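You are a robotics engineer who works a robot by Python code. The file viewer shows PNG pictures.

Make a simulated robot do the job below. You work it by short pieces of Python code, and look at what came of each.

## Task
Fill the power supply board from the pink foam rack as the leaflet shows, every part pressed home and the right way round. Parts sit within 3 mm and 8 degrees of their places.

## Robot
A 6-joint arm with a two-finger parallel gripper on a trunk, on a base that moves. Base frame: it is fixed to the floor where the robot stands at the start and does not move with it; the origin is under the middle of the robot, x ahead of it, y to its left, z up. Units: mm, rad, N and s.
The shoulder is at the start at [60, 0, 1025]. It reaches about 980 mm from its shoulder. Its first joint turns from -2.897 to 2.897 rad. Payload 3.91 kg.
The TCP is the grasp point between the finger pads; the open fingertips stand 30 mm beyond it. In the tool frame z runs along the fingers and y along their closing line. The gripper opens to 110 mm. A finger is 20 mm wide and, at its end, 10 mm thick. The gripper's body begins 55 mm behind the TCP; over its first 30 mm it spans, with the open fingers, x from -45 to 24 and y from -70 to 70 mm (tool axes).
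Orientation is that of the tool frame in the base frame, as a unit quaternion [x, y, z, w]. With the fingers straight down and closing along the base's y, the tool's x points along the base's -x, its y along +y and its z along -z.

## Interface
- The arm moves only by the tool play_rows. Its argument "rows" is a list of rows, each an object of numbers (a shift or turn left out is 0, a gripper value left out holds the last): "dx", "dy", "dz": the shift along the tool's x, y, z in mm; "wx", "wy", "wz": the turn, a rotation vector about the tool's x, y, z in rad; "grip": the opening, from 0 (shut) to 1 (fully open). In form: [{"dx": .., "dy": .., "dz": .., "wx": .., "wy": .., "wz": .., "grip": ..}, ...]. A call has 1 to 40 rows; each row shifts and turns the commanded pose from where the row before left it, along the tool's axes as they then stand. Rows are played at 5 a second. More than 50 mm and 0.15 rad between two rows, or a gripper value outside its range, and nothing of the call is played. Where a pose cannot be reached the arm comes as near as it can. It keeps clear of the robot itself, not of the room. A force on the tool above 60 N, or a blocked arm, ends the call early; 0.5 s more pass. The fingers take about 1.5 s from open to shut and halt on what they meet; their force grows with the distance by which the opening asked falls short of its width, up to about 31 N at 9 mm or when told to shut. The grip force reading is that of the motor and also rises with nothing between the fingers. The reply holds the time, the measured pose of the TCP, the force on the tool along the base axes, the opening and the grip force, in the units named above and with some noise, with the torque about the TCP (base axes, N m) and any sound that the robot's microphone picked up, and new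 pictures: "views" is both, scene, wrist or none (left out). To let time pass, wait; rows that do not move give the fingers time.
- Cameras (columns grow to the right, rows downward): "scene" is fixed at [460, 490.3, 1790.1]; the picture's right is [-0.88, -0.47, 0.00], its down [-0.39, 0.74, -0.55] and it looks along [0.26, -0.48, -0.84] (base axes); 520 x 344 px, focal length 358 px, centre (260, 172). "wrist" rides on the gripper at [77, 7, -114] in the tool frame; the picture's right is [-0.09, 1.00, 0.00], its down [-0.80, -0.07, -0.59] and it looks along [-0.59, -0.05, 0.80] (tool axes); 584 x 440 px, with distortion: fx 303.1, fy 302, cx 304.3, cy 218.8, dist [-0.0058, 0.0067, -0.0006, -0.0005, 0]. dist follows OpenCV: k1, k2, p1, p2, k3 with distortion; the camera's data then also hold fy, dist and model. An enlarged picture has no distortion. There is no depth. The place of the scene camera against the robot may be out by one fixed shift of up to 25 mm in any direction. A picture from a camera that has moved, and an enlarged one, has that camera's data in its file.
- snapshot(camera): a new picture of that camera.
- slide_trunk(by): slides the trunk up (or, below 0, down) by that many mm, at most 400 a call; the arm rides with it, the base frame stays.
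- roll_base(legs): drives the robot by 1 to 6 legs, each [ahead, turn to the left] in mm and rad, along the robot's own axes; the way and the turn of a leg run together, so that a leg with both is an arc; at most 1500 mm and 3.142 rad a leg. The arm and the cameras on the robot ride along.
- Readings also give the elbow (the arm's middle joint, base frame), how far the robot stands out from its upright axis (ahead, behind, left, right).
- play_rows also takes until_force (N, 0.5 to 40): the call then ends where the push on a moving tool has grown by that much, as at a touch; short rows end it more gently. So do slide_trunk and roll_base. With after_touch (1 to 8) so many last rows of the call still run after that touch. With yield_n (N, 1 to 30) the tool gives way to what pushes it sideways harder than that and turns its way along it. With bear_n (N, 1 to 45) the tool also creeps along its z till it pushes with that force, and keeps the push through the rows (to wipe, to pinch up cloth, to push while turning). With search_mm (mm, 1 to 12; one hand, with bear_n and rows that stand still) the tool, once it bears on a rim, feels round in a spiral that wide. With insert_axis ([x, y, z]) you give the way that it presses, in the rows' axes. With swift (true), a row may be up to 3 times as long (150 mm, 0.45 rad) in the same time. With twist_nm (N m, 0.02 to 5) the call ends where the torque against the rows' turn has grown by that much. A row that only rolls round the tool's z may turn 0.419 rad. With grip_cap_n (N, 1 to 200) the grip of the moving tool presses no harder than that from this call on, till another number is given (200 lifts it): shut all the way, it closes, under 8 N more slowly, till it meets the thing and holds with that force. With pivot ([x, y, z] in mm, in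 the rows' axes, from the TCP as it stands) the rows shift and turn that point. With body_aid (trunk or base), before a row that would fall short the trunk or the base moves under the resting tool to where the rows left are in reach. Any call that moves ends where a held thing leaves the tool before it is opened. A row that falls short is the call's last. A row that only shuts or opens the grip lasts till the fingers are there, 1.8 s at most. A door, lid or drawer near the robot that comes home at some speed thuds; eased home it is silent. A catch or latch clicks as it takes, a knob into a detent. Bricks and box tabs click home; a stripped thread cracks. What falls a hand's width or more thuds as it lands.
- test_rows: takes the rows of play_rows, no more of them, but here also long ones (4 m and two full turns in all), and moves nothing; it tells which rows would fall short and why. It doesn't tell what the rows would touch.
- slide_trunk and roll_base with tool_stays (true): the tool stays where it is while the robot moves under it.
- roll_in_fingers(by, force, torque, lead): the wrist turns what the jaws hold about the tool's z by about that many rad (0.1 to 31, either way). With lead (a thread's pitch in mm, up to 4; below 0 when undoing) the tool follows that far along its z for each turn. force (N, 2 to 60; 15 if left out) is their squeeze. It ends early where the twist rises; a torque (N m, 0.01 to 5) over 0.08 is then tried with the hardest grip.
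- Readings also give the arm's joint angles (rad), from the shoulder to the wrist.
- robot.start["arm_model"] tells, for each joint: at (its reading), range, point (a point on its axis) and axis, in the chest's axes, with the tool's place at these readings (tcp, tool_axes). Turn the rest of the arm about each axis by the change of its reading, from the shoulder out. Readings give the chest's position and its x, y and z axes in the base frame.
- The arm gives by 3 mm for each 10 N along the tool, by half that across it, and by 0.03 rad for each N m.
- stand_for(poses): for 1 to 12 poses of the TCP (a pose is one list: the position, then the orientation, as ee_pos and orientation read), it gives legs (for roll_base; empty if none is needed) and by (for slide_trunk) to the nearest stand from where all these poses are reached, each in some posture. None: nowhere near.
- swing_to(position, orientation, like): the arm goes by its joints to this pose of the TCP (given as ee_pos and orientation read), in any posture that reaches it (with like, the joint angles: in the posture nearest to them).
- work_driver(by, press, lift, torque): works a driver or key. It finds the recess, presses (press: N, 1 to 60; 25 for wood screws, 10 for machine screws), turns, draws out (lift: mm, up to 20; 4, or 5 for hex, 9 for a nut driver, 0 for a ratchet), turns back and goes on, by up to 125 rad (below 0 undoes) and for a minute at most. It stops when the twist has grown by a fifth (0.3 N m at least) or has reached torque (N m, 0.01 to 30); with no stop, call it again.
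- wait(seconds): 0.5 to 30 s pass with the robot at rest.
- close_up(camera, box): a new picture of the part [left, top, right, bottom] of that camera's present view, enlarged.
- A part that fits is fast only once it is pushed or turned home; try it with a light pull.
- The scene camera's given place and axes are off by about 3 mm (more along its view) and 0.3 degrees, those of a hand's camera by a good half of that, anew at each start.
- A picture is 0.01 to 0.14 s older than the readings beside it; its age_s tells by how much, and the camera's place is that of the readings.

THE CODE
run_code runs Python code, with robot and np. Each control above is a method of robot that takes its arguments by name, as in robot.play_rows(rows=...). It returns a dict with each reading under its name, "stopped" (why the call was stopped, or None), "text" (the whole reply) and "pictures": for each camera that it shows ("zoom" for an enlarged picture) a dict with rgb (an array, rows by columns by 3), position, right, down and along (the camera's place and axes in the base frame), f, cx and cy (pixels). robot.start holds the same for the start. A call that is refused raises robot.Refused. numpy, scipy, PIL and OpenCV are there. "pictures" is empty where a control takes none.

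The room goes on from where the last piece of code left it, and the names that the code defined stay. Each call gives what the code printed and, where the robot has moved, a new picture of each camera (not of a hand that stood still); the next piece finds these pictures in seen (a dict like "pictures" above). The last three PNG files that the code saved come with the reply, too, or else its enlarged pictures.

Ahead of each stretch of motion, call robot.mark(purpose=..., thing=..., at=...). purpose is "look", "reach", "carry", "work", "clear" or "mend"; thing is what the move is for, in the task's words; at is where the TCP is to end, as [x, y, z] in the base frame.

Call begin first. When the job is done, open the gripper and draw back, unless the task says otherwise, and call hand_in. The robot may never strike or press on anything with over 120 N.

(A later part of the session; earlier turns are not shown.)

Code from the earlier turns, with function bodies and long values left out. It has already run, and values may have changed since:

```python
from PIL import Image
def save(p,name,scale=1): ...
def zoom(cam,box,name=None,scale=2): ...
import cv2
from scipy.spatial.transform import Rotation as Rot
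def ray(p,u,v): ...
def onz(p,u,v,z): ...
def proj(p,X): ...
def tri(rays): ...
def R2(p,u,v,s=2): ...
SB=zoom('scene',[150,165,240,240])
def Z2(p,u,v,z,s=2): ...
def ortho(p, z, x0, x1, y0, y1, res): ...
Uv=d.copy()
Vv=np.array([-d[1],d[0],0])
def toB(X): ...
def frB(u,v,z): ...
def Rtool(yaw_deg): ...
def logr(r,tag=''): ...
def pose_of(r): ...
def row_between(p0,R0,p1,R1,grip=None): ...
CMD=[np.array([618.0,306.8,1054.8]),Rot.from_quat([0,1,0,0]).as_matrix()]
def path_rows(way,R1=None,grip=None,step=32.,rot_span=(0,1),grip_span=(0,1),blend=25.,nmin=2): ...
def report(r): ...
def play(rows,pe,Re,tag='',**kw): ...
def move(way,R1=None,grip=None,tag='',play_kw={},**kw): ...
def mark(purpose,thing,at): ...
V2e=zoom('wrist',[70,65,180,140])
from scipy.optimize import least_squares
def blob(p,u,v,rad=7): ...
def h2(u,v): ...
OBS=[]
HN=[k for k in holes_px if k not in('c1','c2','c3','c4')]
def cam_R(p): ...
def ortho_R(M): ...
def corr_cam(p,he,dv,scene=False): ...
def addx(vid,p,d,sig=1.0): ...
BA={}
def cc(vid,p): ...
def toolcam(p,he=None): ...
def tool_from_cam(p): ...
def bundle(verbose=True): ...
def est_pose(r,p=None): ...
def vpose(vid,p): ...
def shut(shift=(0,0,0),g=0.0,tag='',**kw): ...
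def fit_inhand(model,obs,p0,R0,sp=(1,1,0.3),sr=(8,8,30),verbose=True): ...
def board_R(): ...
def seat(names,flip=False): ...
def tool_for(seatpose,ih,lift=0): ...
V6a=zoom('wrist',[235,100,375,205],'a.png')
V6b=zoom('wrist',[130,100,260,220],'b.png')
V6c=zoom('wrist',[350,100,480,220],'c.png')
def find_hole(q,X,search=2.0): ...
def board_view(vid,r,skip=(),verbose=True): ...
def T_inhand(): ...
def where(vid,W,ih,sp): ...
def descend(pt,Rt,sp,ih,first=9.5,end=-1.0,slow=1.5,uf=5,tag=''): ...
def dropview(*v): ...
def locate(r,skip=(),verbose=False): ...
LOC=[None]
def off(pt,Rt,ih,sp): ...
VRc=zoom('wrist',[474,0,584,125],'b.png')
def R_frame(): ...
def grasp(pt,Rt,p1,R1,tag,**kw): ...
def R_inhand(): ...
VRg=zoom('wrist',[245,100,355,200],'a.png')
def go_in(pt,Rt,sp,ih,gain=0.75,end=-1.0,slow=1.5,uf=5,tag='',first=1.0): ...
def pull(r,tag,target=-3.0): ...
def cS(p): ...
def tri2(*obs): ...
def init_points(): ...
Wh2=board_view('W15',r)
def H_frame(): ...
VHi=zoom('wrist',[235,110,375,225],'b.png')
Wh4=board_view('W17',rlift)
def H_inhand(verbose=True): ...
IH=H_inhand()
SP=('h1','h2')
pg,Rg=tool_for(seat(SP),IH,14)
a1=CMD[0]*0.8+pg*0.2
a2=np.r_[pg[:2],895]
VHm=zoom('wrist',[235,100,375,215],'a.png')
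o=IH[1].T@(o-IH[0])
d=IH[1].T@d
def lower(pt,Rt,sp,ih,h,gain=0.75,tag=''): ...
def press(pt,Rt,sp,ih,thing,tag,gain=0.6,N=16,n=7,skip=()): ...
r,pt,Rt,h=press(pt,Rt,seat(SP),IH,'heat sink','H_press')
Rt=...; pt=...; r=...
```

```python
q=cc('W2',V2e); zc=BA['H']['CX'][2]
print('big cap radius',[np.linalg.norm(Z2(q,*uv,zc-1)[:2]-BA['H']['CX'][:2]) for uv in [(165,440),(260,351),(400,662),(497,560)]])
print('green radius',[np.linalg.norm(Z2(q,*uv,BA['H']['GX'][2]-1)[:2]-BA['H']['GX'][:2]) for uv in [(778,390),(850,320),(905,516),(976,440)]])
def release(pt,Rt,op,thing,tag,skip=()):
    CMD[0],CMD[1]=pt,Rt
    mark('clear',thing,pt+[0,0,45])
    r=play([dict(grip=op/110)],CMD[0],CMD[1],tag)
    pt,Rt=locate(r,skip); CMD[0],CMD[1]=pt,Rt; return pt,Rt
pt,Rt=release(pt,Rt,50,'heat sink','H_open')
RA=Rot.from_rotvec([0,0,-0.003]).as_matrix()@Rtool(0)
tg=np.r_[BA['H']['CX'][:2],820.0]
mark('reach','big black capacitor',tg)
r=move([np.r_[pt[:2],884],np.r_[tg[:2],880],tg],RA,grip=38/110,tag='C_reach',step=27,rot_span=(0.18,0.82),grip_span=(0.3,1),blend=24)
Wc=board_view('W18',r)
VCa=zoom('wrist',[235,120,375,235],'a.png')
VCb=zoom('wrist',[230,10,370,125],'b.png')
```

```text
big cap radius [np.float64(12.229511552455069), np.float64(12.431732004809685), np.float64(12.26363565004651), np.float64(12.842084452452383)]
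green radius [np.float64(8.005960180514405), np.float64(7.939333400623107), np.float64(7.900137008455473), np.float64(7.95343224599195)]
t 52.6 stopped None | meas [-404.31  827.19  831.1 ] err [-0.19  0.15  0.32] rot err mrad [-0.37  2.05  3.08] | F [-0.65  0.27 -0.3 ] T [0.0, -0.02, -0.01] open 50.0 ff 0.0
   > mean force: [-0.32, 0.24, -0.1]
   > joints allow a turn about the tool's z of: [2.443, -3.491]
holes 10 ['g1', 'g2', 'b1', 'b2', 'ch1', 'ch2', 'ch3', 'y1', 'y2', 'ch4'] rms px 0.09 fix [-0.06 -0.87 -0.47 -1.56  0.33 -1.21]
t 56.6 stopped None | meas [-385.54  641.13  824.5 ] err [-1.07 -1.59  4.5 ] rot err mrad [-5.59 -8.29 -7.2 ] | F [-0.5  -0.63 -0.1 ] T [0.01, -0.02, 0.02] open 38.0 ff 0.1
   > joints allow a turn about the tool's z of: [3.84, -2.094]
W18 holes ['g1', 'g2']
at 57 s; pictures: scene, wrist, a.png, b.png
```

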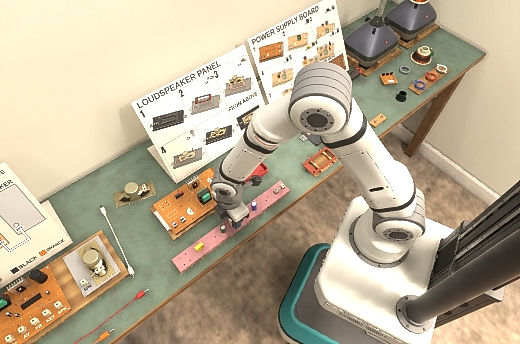

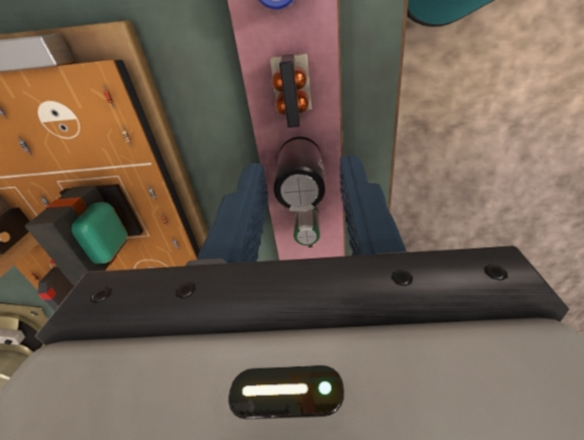

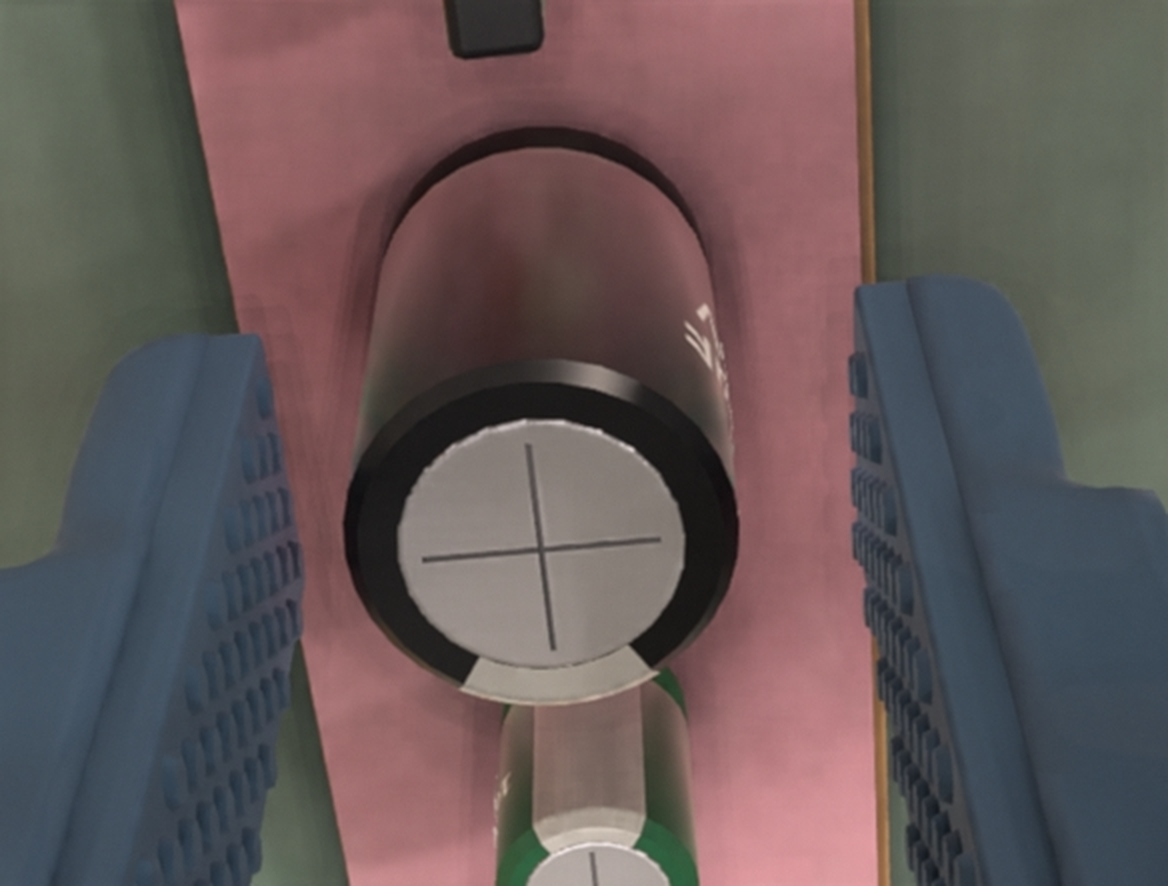

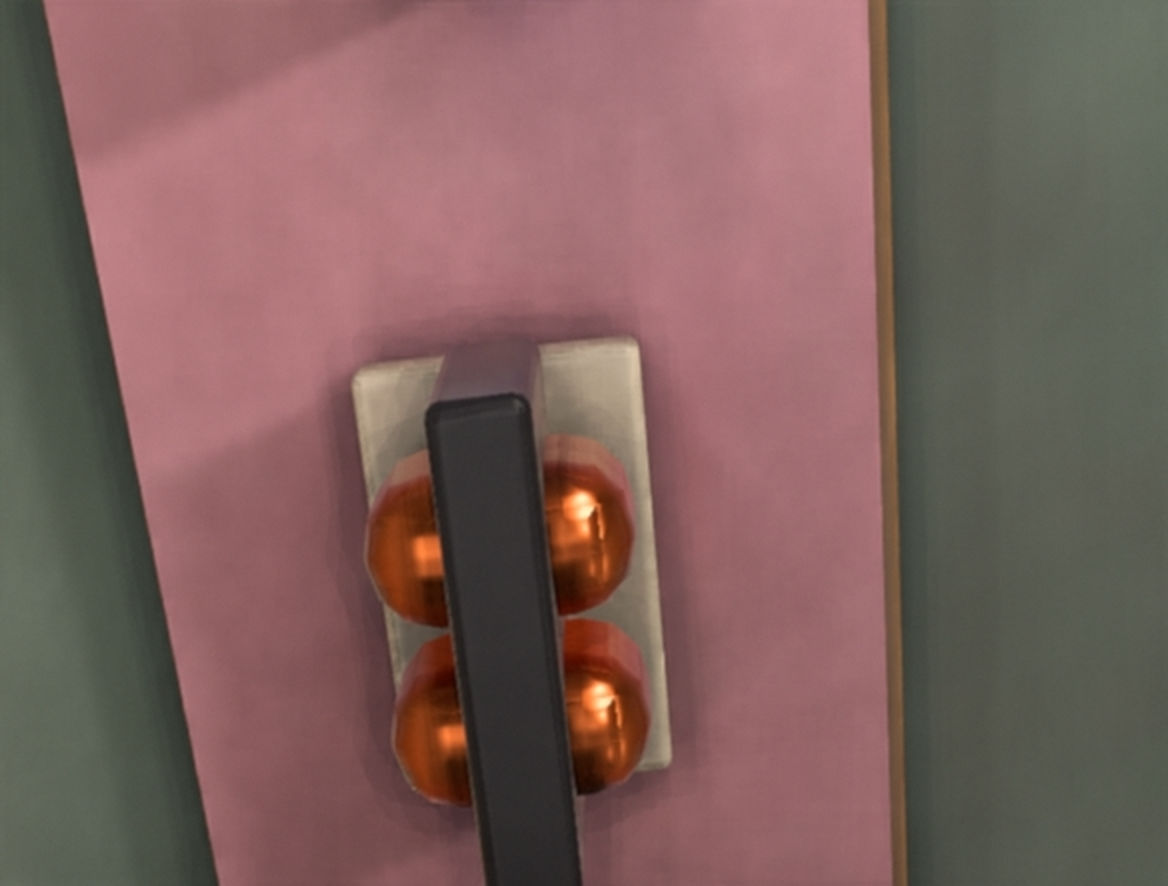

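```python
addx('W18',VCa,dict(CX=(541.5,549.5)),0.6)
addx('W18',VCa,dict(KFL=(451,60),KNL=(545,52)),1.5)
addx('W18',VCb,dict(KFR=(425,404),KNR=(526,392)),1.5)
VCc=zoom('wrist',[255,195,355,270]); save(VCc,'c.png',2)
bundle()
pt,Rt=vpose('W18',Wc); print(toB(pt),toB(Rot.from_matrix(Rt@Rtool(0).T).as_rotvec())*1000,toB(BA['H']['CX']))
q=cc('W18',VCa); zc=BA['H']['CX'][2]
ends=[toB(Z2(q,*uv,zc)) for uv in [(528,444),(553.5,651),(422,560),(661,539)]]; print(ends)
# bottom rim
rim=np.array([Z2(q,*uv,BA['zb']-9.6) for uv in [(400,216),(440,162),(490,135),(540,127),(600,136),(660,172),(695,222)]])
def circle(P):
    A=np.c_[2*P[:,:2],np.ones(len(P))]; s=np.linalg.lstsq(A,(P[:,:2]**2).sum(1),rcond=None)[0]; return np.r_[s[:2],P[0,2]],np.sqrt(s[2]+s[:2]@s[:2])
cb,rb=circle(rim); print(toB(cb),rb)
p1=np.r_[BA['H']['CX'][:2],820.5]; p1[:2]=pt[:2]+0.85*(p1[:2]-pt[:2])
R1=Rot.from_rotvec(0.8*Rot.from_matrix(RA@Rt.T).as_rotvec()).as_matrix()@Rt
CMD[0],CMD[1]=pt,Rt
pm=pt+0.6*(p1-pt)
r=play([row_between(pt,Rt,pm,R1),row_between(pm,R1,p1,R1),dict(grip=0.0)],p1,R1,'C_shut')
Wc2=board_view('W19',r); VCd=zoom('wrist',[235,120,375,235],'a.png'); VCe=zoom('wrist',[230,10,370,125])
mark('carry','big black capacitor',seat(('C1','C2'))[0]+[0,0,49])
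r=move([CMD[0]+[0,0,45]],tag='C_lift',step=17); rlift=r
VCf=zoom('wrist',[235,120,375,235],'b.png')
```

```text
cost 94.4 n 677 scene [-3.44  6.46  0.67  0.49 10.3  -3.27] he [ 0.99 -1.87  2.42  1.38  0.17 -0.6 ] +- [0.11 0.16 0.31 0.77 0.67 0.74] zb 781.0 +- 0.33 pad [0.69 0.3 ]
{'W18': [-0.1, 0.4, 0.1, -0.1, -1.8, 2.5], 'W2': [-0.0, 0.4, -0.9, -0.5, 0.1, -1.0], 'W3': [0.3, 1.2, -0.1, 0.3, -0.2, 0.5], 'W6': [-0.1, 0.5, -0.3, -1.6, -1.3, 0.7], 'W7': [0.3, -0.6, -0.6, 0.3, -0.4, -0.6], 'W8': [-0.0, -0.6, -0.0, -1.8, -0.3, -0.1]}
big residuals [('W1', 'RFR', [-1.2, 0.6]), ('S', 'TBL', [0.1, 1.4]), ('W3', 'TBR', [0.4, 1.2]), ('W1', 'QTR', [0.0, -1.5]), ('W1', 'KFL', [-1.9, 2.1]), ('S', 'QTL', [-0.5, -1.2]), ('W18', 'KFL', [1.7, -0.3]), ('W18', 'KNL', [-1.0, -1.3]), ('F', (52.1, -10, -1), [1.4, -1.0]), ('F', (52.1, 10, 1), [-1.5, 0.8])]
[-385.94  641.47  824.91] [ -7.37  -8.34 -10.64] [-384.39  642.78  811.56]
[array([-376.91,  642.8 ,  811.56]), array([-391.96,  642.83,  811.56]), array([-384.36,  650.31,  811.56]), array([-384.35,  635.3 ,  811.56])]
[-384.46  642.8   771.4 ] 12.180424156569767
t 57.9 stopped None | meas [-385.35  643.04  819.4 ] err [-0.73  0.46 -1.1 ] rot err mrad [-0.77 -1.65  2.65] | F [ 0.34 -0.3  -0.4 ] T [0.02, -0.01, -0.03] open 23.4 ff 30.5
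   > joints allow a turn about the tool's z of: [3.84, -2.094]
W19 holes ['g1', 'g2']
t 59.1 stopped None | meas [-384.07  643.35  864.9 ] err [ 0.55  0.77 -0.6 ] rot err mrad [-0.77 -1.65  2.65] | F [-0.5  -0.63  0.1 ] T [-0.02, 0.0, 0.01] open 23.4 ff 30.4
   > joints allow a turn about the tool's z of: [3.84, -2.094]
at 59 s; pictures: scene, wrist, c.png, a.png, b.png
```

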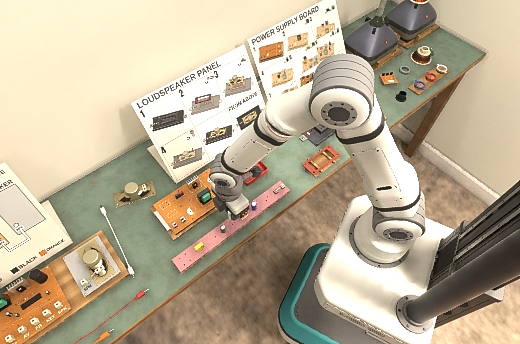

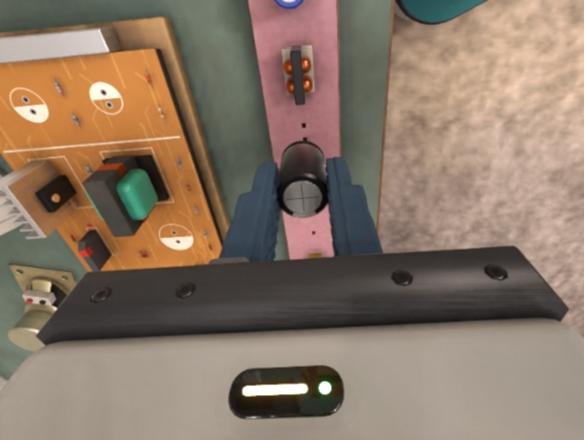

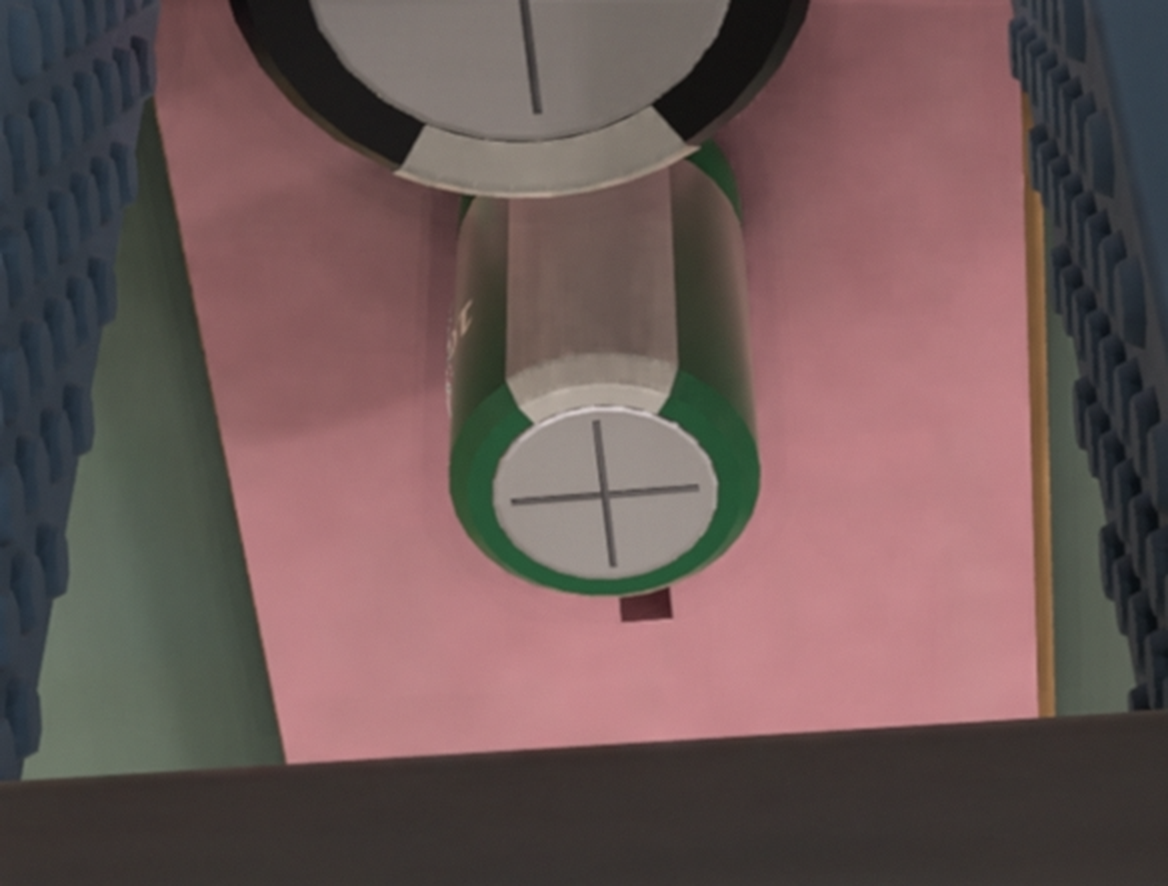

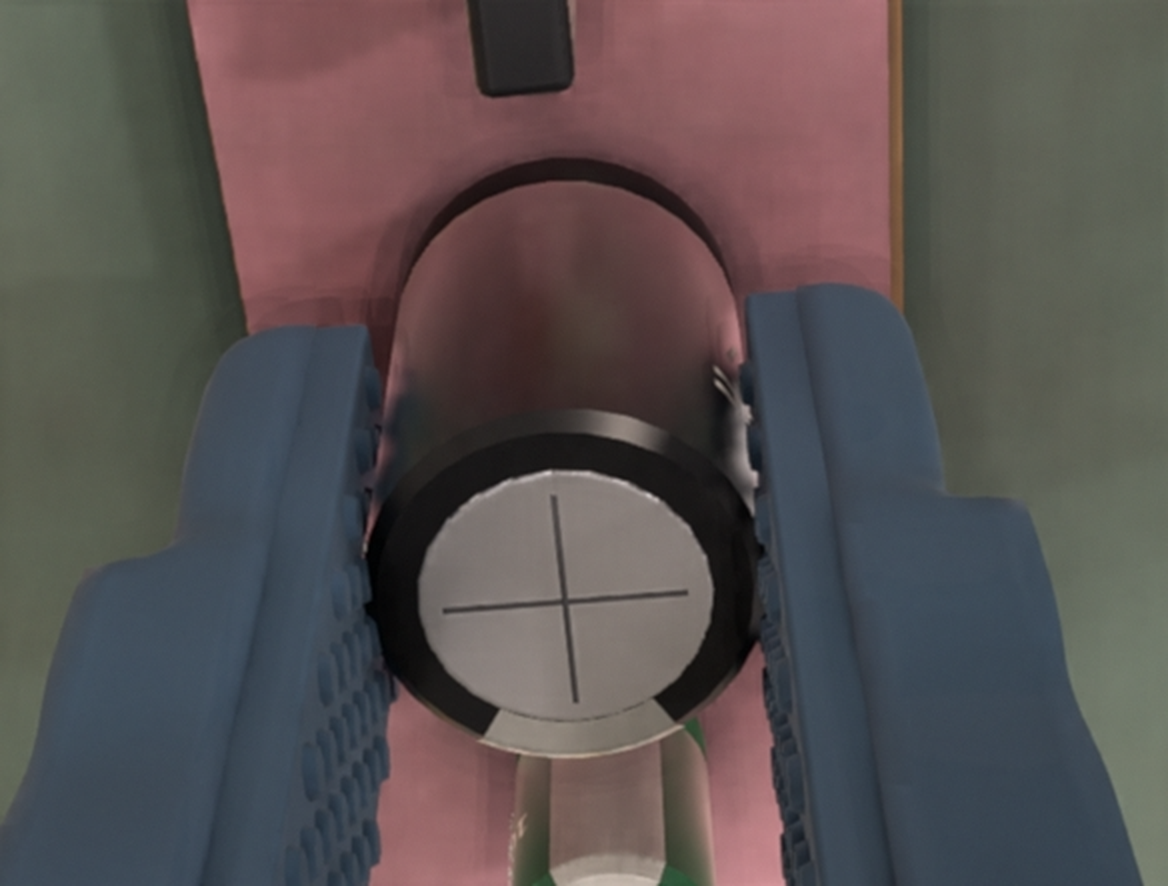

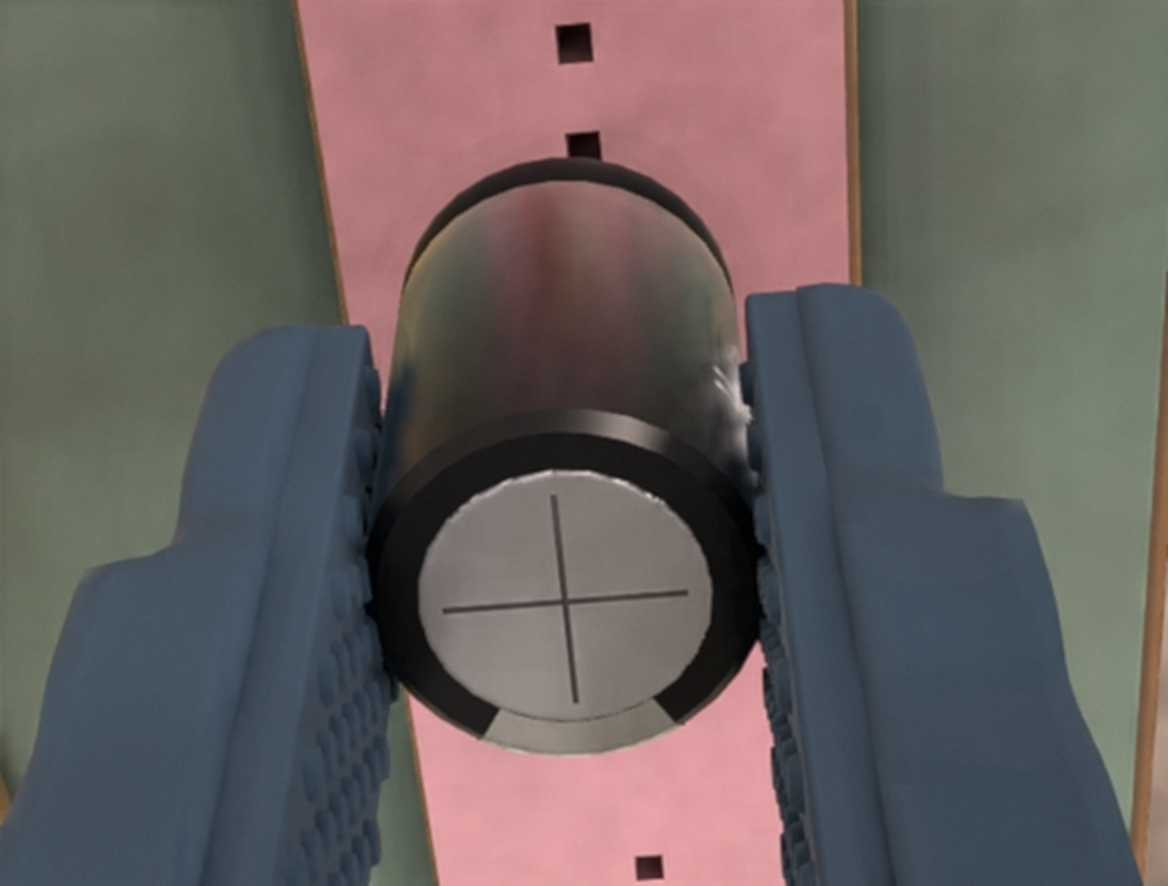

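```python
addx('W19',VCd,dict(KFL=(479,98),KNL=(576,90)),1.5)
addx('W18',VCc,dict(GX=(605,494)),0.6)
bundle(False)
def cap_inhand(pic,ends,rim,arm,Ht,rad,p0,R0,verbose=True):
    """ends: cross ends at part +x,-x,+y,-y"""
    q=toolcam(pic,BA['he']); M=np.array([[arm,0,Ht],[-arm,0,Ht],[0,arm,Ht],[0,-arm,Ht]])
    rays=[R2(q,*uv) for uv in rim]
    def res(x):
        R=Rot.from_rotvec(x[3:]/1000).as_matrix()@R0; p=p0+x[:3]
        e=(proj(q,p+M@R.T)-np.array([h2(*uv) for uv in ends])).ravel()/0.5
        rr=[]
        for o,d in rays:
            o2=R.T@(o-p);d2=R.T@d; X=o2-d2*o2[2]/d2[2]; rr.append((np.hypot(*X[:2])-rad)/0.08)
        return np.r_[e,rr,x[:3]/[1,1,0.3],x[3:]/[6,4,40]]
    s=least_squares(res,np.zeros(6))
    if verbose: print('in-hand change',s.x,'res',np.round(s.fun[:-6],1))
    return p0+s.x[:3],Rot.from_rotvec(s.x[3:]/1000).as_matrix()@R0
pt,Rt=vpose('W19',Wc2); c=np.r_[BA['H']['CX'][:2],BA['zb']-9.6]; Rp=board_R()
IH=cap_inhand(VCf,[(553,495),(576.5,703),(443,611),(688.5,592.5)],[(414,256),(450,200),(500,168),(565,156),(630,167),(690,203),(724,251)],7.52,BA['H']['CX'][2]-c[2],12.18,Rt.T@(c-pt),Rt.T@Rp); print(IH[0])
SP=('C1','C2')
pg,Rg=tool_for(seat(SP),IH,14); print(toB(pg),toB(Rot.from_matrix(Rg@Rtool(0).T).as_rotvec())*1000)
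pt,Rt=locate(rlift); CMD[0],CMD[1]=pt,Rt
mark('carry','big black capacitor',pg-[0,0,14])
a1=pt*0.8+pg*0.2; a1[2]=876; a2=np.r_[pg[:2],874]
# keep left of the transformer on the way
mid=frB(-452,700,877)
r=move([a1,mid,a2,pg],Rg,tag='C_hover',step=24,blend=20)
pt,Rt=locate(r); off(pt,Rt,IH,seat(SP))
VCg=zoom('wrist',[235,100,375,215],'a.png')
```

```text
in-hand change [ 0.27  0.07 -0.15 -3.83  3.56 -3.87] res [ 0.2 -0.5  0.1 -0.1 -0.6  0.3  0.4  0.1  0.6  1.3  0.5 -1.3 -1.3  0.6  1.9]
[ 0.88  0.07 48.22]
[-462.05  758.03  843.21] [ 0.75  0.99 -5.67]
holes 6 ['b1', 'b2', 'g1', 'g2', 'C1', 'C2'] rms px 0.09 fix [ 0.23  0.35 -0.18  1.05 -1.49 -0.76]
t 61.5 stopped None | meas [-462.68  756.56  840.2 ] err [-0.63 -1.48 -3.01] rot err mrad [4.27 2.86 3.79] | F [ 0.1 -0.5  0.2] T [-0.02, -0.03, 0.01] open 23.4 ff 31.2
   > joints allow a turn about the tool's z of: [3.84, -2.094]
holes 4 ['ch1', 'ch2', 'ch3', 'ch4'] rms px 0.04 fix [-0.32  0.86 -0.26  0.7  -2.72  0.93]
part vs seat [-0.92 -0.93 12.27] rot mrad [0.85 1.91 3.58] | tool [-462.88  757.06  841.48] vs cmd [-0.83 -0.97 -1.73] [0.85 1.91 3.58]
at 61 s; pictures: scene, wrist, a.png
```

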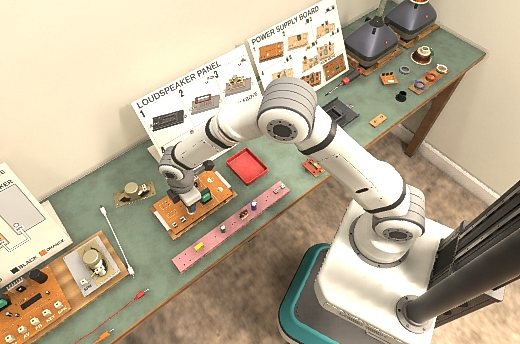

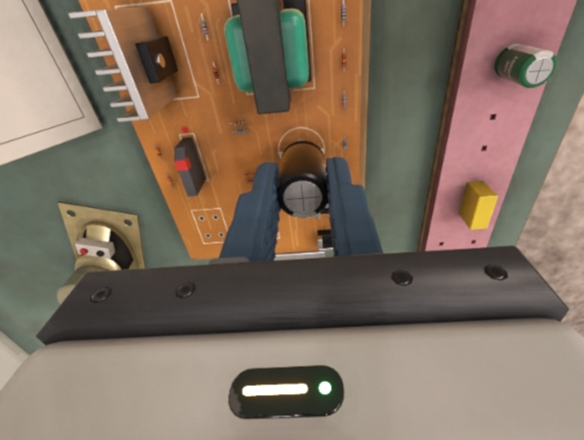

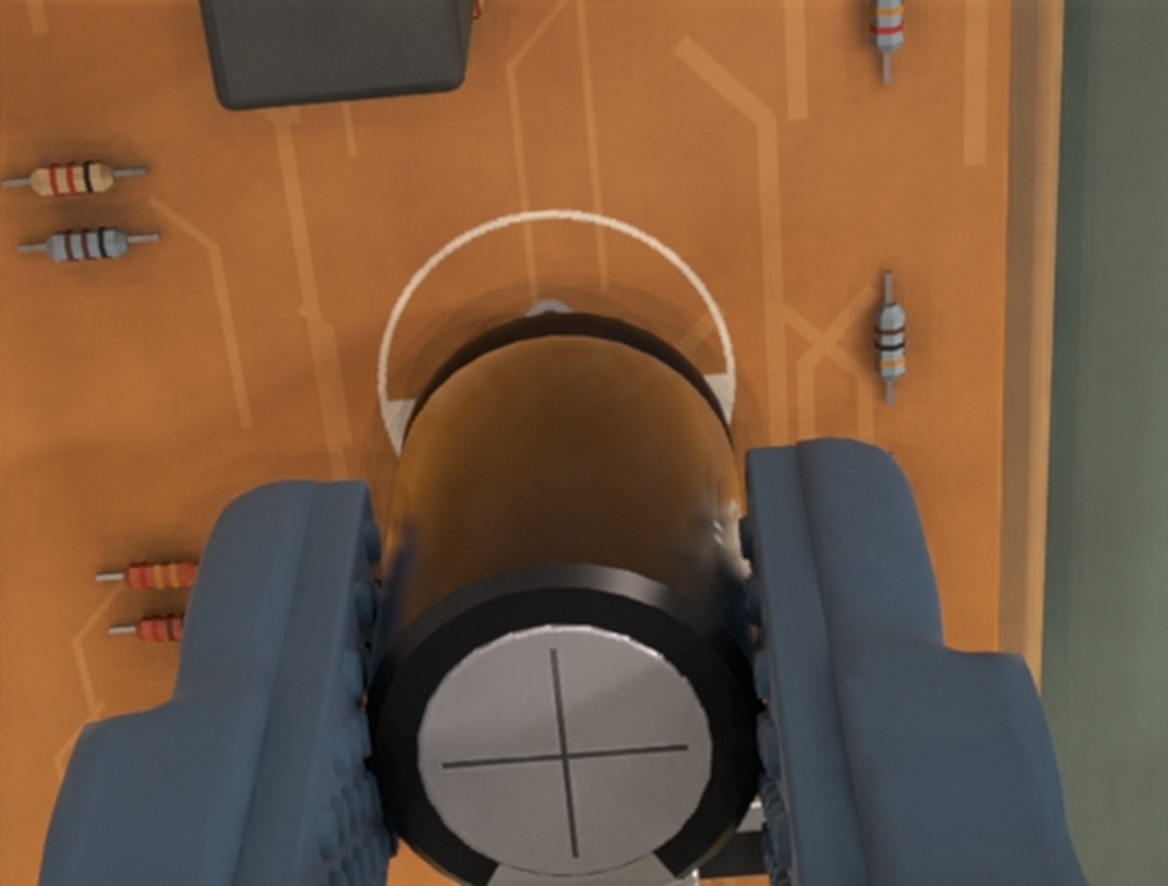

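```python
RES=0.1
def patch(q,X,half):
    n=int(round(half/RES)); g=np.arange(-n,n+1)*RES; A,B=np.meshgrid(g,g)
    uv=proj(q,(X+A[...,None]*Uv+B[...,None]*Vv).reshape(-1,3)).astype('float32'); Hh,Ww=q['rgb'].shape[:2]
    if uv.min()<0 or uv[:,0].max()>Ww-1 or uv[:,1].max()>Hh-1: return None
    return cv2.remap(np.asarray(q['rgb']).astype('float32'),uv[:,0].reshape(A.shape),uv[:,1].reshape(A.shape),cv2.INTER_LINEAR)
refs={}
for o in OBS:
    if o[0] in('W6','W7','W8','W13','W2'): refs[id(o[1])]=(o[0],o[1])
for v,p in [('W6',V6a),('W6',V6b),('W6',V6c),('W13',VRg),('W11',VRc)]: refs[id(p)]=(v,p)
U0,V0=-546,720; nu,nv=2260,1350
gu,gv=np.meshgrid(U0+np.arange(nu)*RES,V0+np.arange(nv)*RES); PW=gu[...,None]*Uv+gv[...,None]*Vv+[0,0,BA['zb']]
def orth(q):
    uv=proj(q,PW.reshape(-1,3)).astype('float32')
    return cv2.remap(np.asarray(q['rgb']).astype('float32'),uv[:,0].reshape(nv,nu),uv[:,1].reshape(nv,nu),cv2.INTER_LINEAR,borderValue=(0,0,0))
OS=orth(cS(SB))
feat=lambda im:im[...,1]*0.6+im[...,2]*0.4
cands=[]
for v,p in refs.values():
    q=cc(v,p); O=orth(q); R_,G_,B_=O[...,0],O[...,1],O[...,2]
    ok=(R_>120)&(G_>0.5*R_)&(G_>65)&(R_>B_*1.04)&(R_>=G_*0.99)
    ok=cv2.erode(ok.astype('uint8'),np.ones((51,51),'uint8'))
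    g=cv2.GaussianBlur(feat(O),(0,0),1.5)
    ev=cv2.cornerMinEigenVal(g,21,5)*ok
    pk=(ev==cv2.dilate(ev,np.ones((31,31))))&(ev>0)
    for j,i in zip(*np.nonzero(pk)):
        if min(i,j)<30 or i>nu-31 or j>nv-31: continue
        a=cv2.GaussianBlur(feat(O[j-22:j+23,i-22:i+23]),(0,0),3); b=feat(OS[j-25:j+26,i-25:i+26])
        s=cv2.matchTemplate(b,a,cv2.TM_CCOEFF_NORMED).max()
        sc=q['f']/np.linalg.norm(PW[j,i]-q['position'])
        if s>0.75 and ev[j,i]>2: cands.append((ev[j,i]**0.3*sc,ev[j,i],PW[j,i].copy(),feat(O[j-22:j+23,i-22:i+23]).copy()))
cands.sort(key=lambda c:-c[0]); LM=[]
for c in cands:
    if all(np.linalg.norm(c[2]-l[0])>4 for l in LM): LM.append((c[2],c[3],c[1]))
print(len(cands),len(LM),np.percentile([l[2] for l in LM],[10,50,90]))
vis=np.clip(OS,0,255).astype('uint8').copy()
for l in LM:
    b=toB(l[0]); cv2.circle(vis,(int((b[0]-U0)/RES),int((b[1]-V0)/RES)),14,(0,0,255),3)
Image.fromarray(vis[::-1]).resize((1130,675)).save('a.png')
FROZEN=dict(H={k:BA['H'][k].copy() for k in HN},zb=BA['zb'])
```

```text
669 163 [  2.39   4.98 263.15]
at 61 s; pictures: a.png
```

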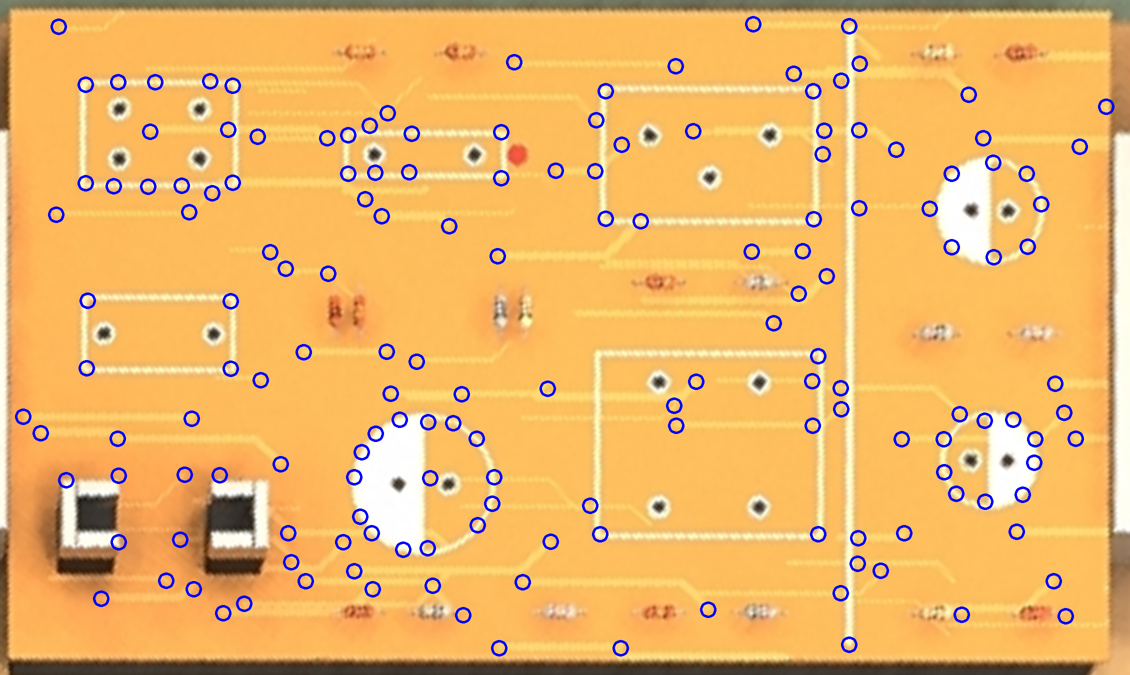

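```python
def okLM(l):
    b=toB(l[0]); return not(b[0]<-489 and 737<b[1]<762) and not(abs(b[1]-732.3)<1.5 and b[0]>-480)
LM=[l for l in LM if okLM(l)]
LMX=np.array([l[0] for l in LM])
def locate(r,skip=(),extra=(),verbose=True):
    W=robot.snapshot(camera='wrist')['pictures']['wrist']; pr,Rr=pose_of(r)
    pts=[('h',k,BA['H'][k]) for k in HN if k not in skip]+[('l',i,l[0]) for i,l in enumerate(LM)]
    q0=corr_cam(W,BA['he'],np.zeros(6)); uv=proj(q0,[p[2] for p in pts]); tiles={}
    for p,c in zip(pts,uv):
        if 8<c[0]<576 and 8<c[1]<270 and (p[2]-q0['position'])@q0['along']>50: tiles.setdefault((int(c[0]//118),int(c[1]//82)),[]).append(p)
    pics={}
    for (i,j) in tiles:
        l=float(np.clip(i*118-15,0,584-148)); t=float(np.clip(j*82-15,0,440-112)); pics[(i,j)]=zoom('wrist',[l,t,l+148,t+112])
    x=np.zeros(6)
    for it,srch in enumerate((2.0,0.8)):
        ob=[]
        for key,ps in tiles.items():
            pic=pics[key]; q=corr_cam(pic,BA['he'],x)
            for kind,k,X in ps:
                if kind=='h':
                    u=find_hole(q,X,srch+0.3)
                    if u is not None: ob.append((pic,X,u,0.25))
                else:
                    P=patch(q,X,2.2+srch)
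                    if P is None: continue
                    S=cv2.matchTemplate(feat(P),LM[k][1],cv2.TM_CCOEFF_NORMED); j=np.unravel_index(S.argmax(),S.shape)
                    if S[j]<0.9 or min(j)==0 or max(j)==S.shape[0]-1: continue
                    sub=lambda a,b,c:0.5*(a-c)/(a-2*b+c); n=(S.shape[0]-1)/2
                    dv=(j[0]+sub(S[j[0]-1,j[1]],S[j],S[j[0]+1,j[1]])-n)*RES; du=(j[1]+sub(S[j[0],j[1]-1],S[j],S[j[0],j[1]+1])-n)*RES
                    ob.append((pic,X,proj(q,X+du*Uv+dv*Vv)[0],0.5))
        ob+=list(extra)
        def res(x):
            cs={}
            out=[]
            for pic,X,u,sg in ob:
                if id(pic) not in cs: cs[id(pic)]=corr_cam(pic,BA['he'],x)
                out.append((proj(cs[id(pic)],X)[0]-u)/sg)
            pt,Rt=tool_from_cam(corr_cam(W,np.zeros(6),x))
            return np.concatenate(out+[x[:3]/0.6,x[3:]/1.7,(pt-pr)/0.6,Rot.from_matrix(Rt@Rr.T).as_rotvec()*1000/1.7])
        s=least_squares(res,x,loss='soft_l1',f_scale=1.0); x=s.x
    if verbose: print('marks',len(ob),'median err (sigmas)',round(float(np.median(np.abs(s.fun[:-12]))),2) if ob else None,'fix',x)
    LOC[0]=(W,x,ob)
    return tool_from_cam(corr_cam(W,np.zeros(6),x))
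def here(p): return corr_cam(p,BA['he'],LOC[0][1])
pt,Rt=locate(r); off(pt,Rt,IH,seat(SP))
VCh=zoom('wrist',[440,165,540,245],'b.png'); QCh=here(VCh)
r=lower(pt,Rt,seat(SP),IH,9.3,tag='C_low')
pt,Rt=locate(r); off(pt,Rt,IH,seat(SP))
VCg=zoom('wrist',[235,100,375,215],'a.png')
```

```text
marks 42 median err (sigmas) 0.19 fix [-0.38  0.86 -0.09  0.86 -2.2   0.31]
part vs seat [-0.89 -1.02 12.43] rot mrad [0.31 1.87 2.97] | tool [-462.85  757.    841.64] vs cmd [-0.8  -1.04 -1.57] [0.31 1.87 2.97]
t 62.1 stopped None | meas [-462.61  757.45  838.8 ] err [-0.36 -0.33  0.29] rot err mrad [ 1.41  1.86 -5.28] | F [0.11 0.26 0.5 ] T [0.0, 0.0, 0.01] open 23.4 ff 30.9
   > joints allow a turn about the tool's z of: [3.84, -2.094]
marks 42 median err (sigmas) 0.18 fix [-0.21  0.71  0.19  0.07 -0.05 -0.37]
part vs seat [-0.12  0.35 10.02] rot mrad [ 0.33  2.12 -5.82] | tool [-462.07  758.37  839.23] vs cmd [0.18 0.6  0.73] [ 0.25  1.66 -6.56]
at 62 s; pictures: scene, wrist, b.png, a.png
```

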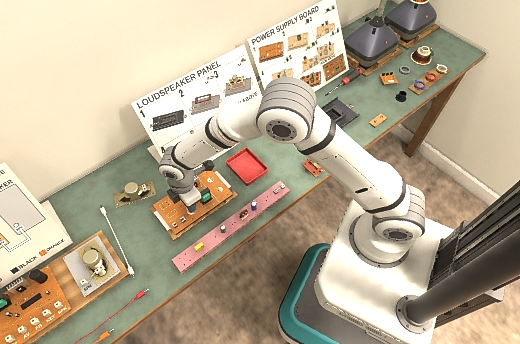

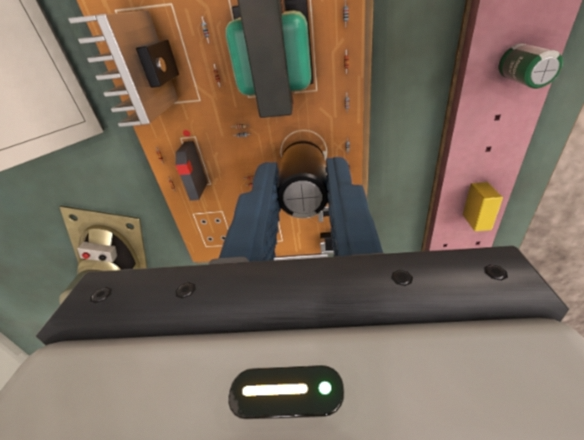

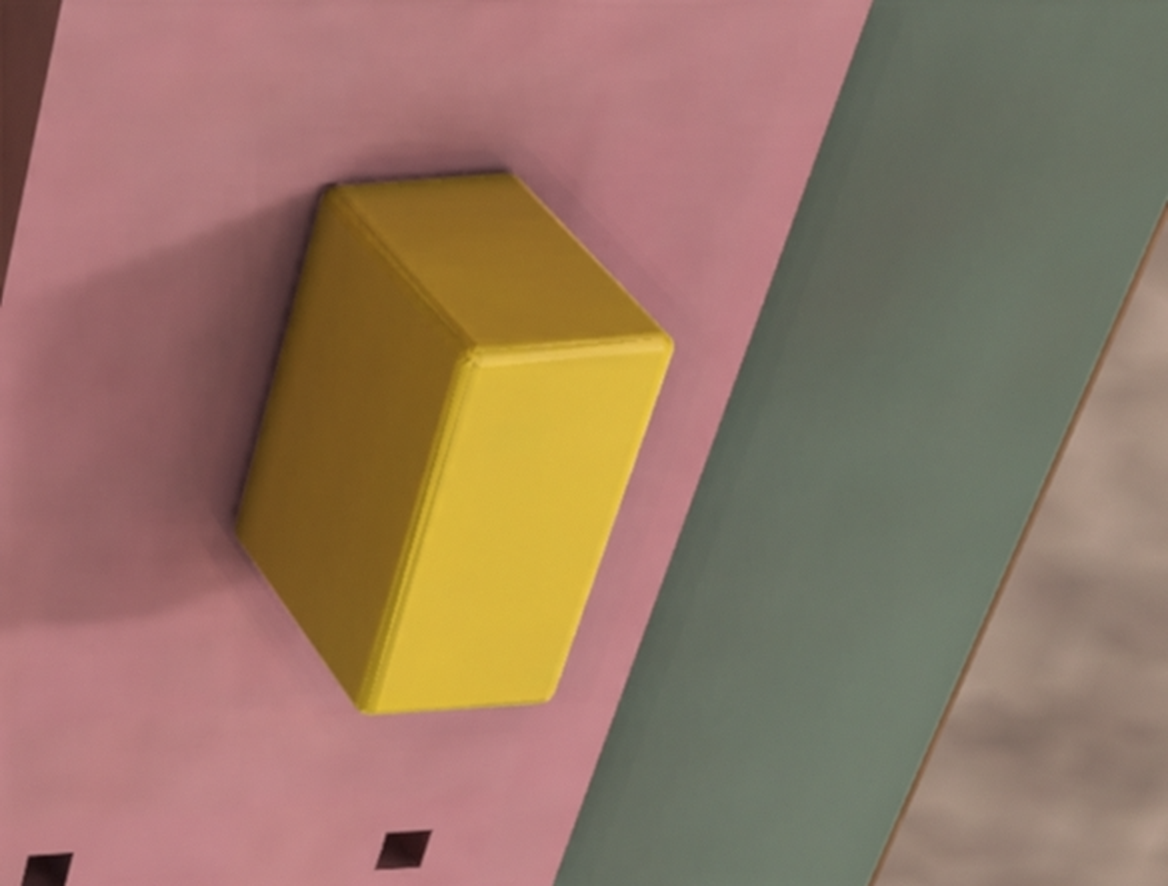

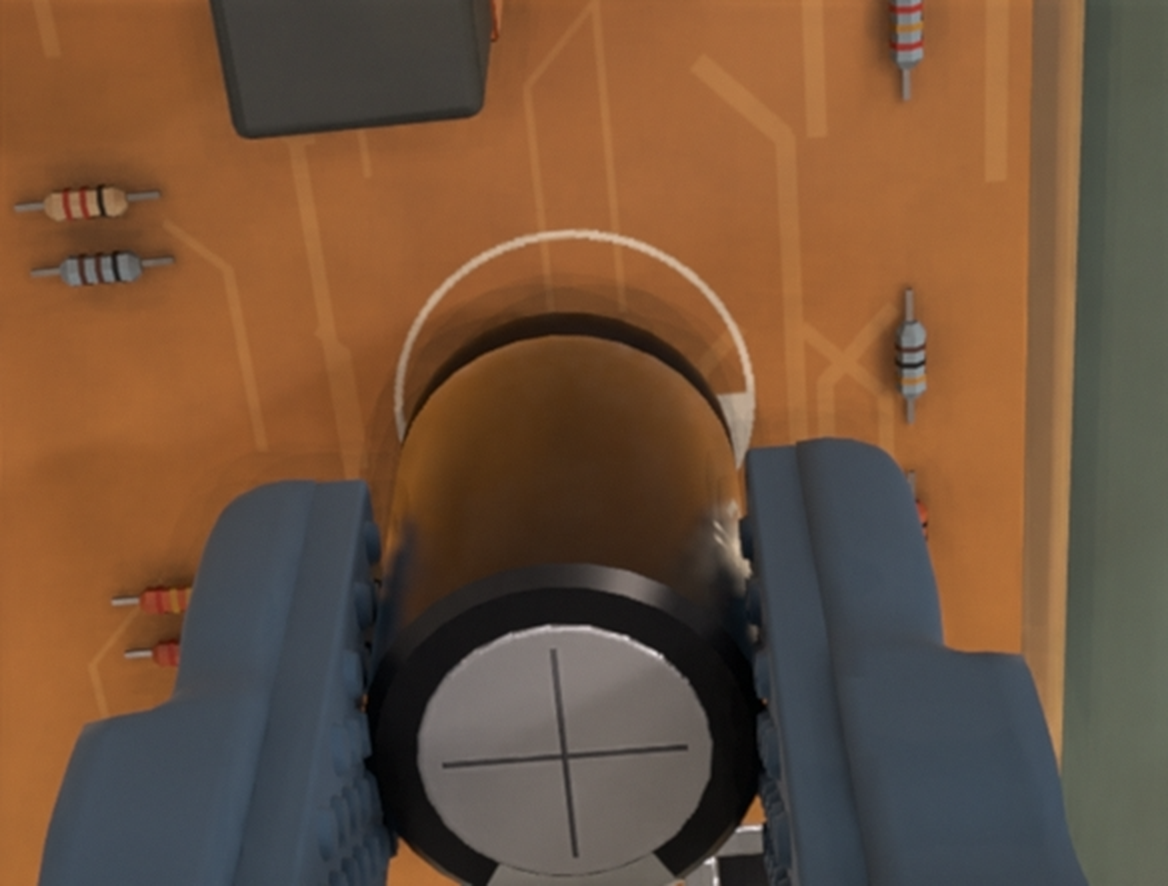

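```python
r,pt,Rt,h=press(pt,Rt,seat(SP),IH,'big black capacitor','C_press',n=8)
VCg=zoom('wrist',[235,100,375,215],'a.png')
if 'snap' in r['text'] and h<1.3:
    r=pull(r,'C_pull',target=-3); pt,Rt=locate(r); off(pt,Rt,IH,seat(SP))
```

```text
t 64.2 stopped None | meas [-461.65  758.27  829.3 ] err [ 0.35  0.11 -9.93] rot err mrad [1.16 0.2  2.39] | F [ 0.29 -1.5  13.6 ] T [-0.05, 0.2, 0.04] open 23.4 ff 31.3
   > mean force: [-1.47, 0.06, 11.88]
   > joints allow a turn about the tool's z of: [3.84, -2.094]
   > heard: snap
marks 35 median err (sigmas) 0.19 fix [ 0.1  -0.21  0.31  0.22 -2.08 -0.1 ]
part vs seat [ 0.2  -0.15  0.26] rot mrad [ 0.1   1.07 -4.32] | tool [-461.8   757.89  829.47] vs cmd [ 0.2  -0.28 -9.76] [-0.23 -1.06  1.5 ]
t 65.5 stopped None | meas [-461.8  758.1  829.3] err [-0.    0.22 -0.17] rot err mrad [ 3.04  0.13 -0.22] | F [1.5  0.83 1.  ] T [-0.1, 0.04, 0.04] open 23.4 ff 31.1
   > mean force: [1.03, -2.12, 0.8]
   > joints allow a turn about the tool's z of: [3.84, -2.094]
marks 36 median err (sigmas) 0.22 fix [ 0.93  0.93 -1.21  0.21 -0.76  0.78]
part vs seat [ 0.2  -0.18  0.3 ] rot mrad [ 1.84 -1.02 -4.48] | tool [-461.9   757.77  829.5 ] vs cmd [-0.1  -0.12  0.03] [ 1.73 -2.09 -0.16]
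at 66 s; pictures: scene, wrist, a.png
```

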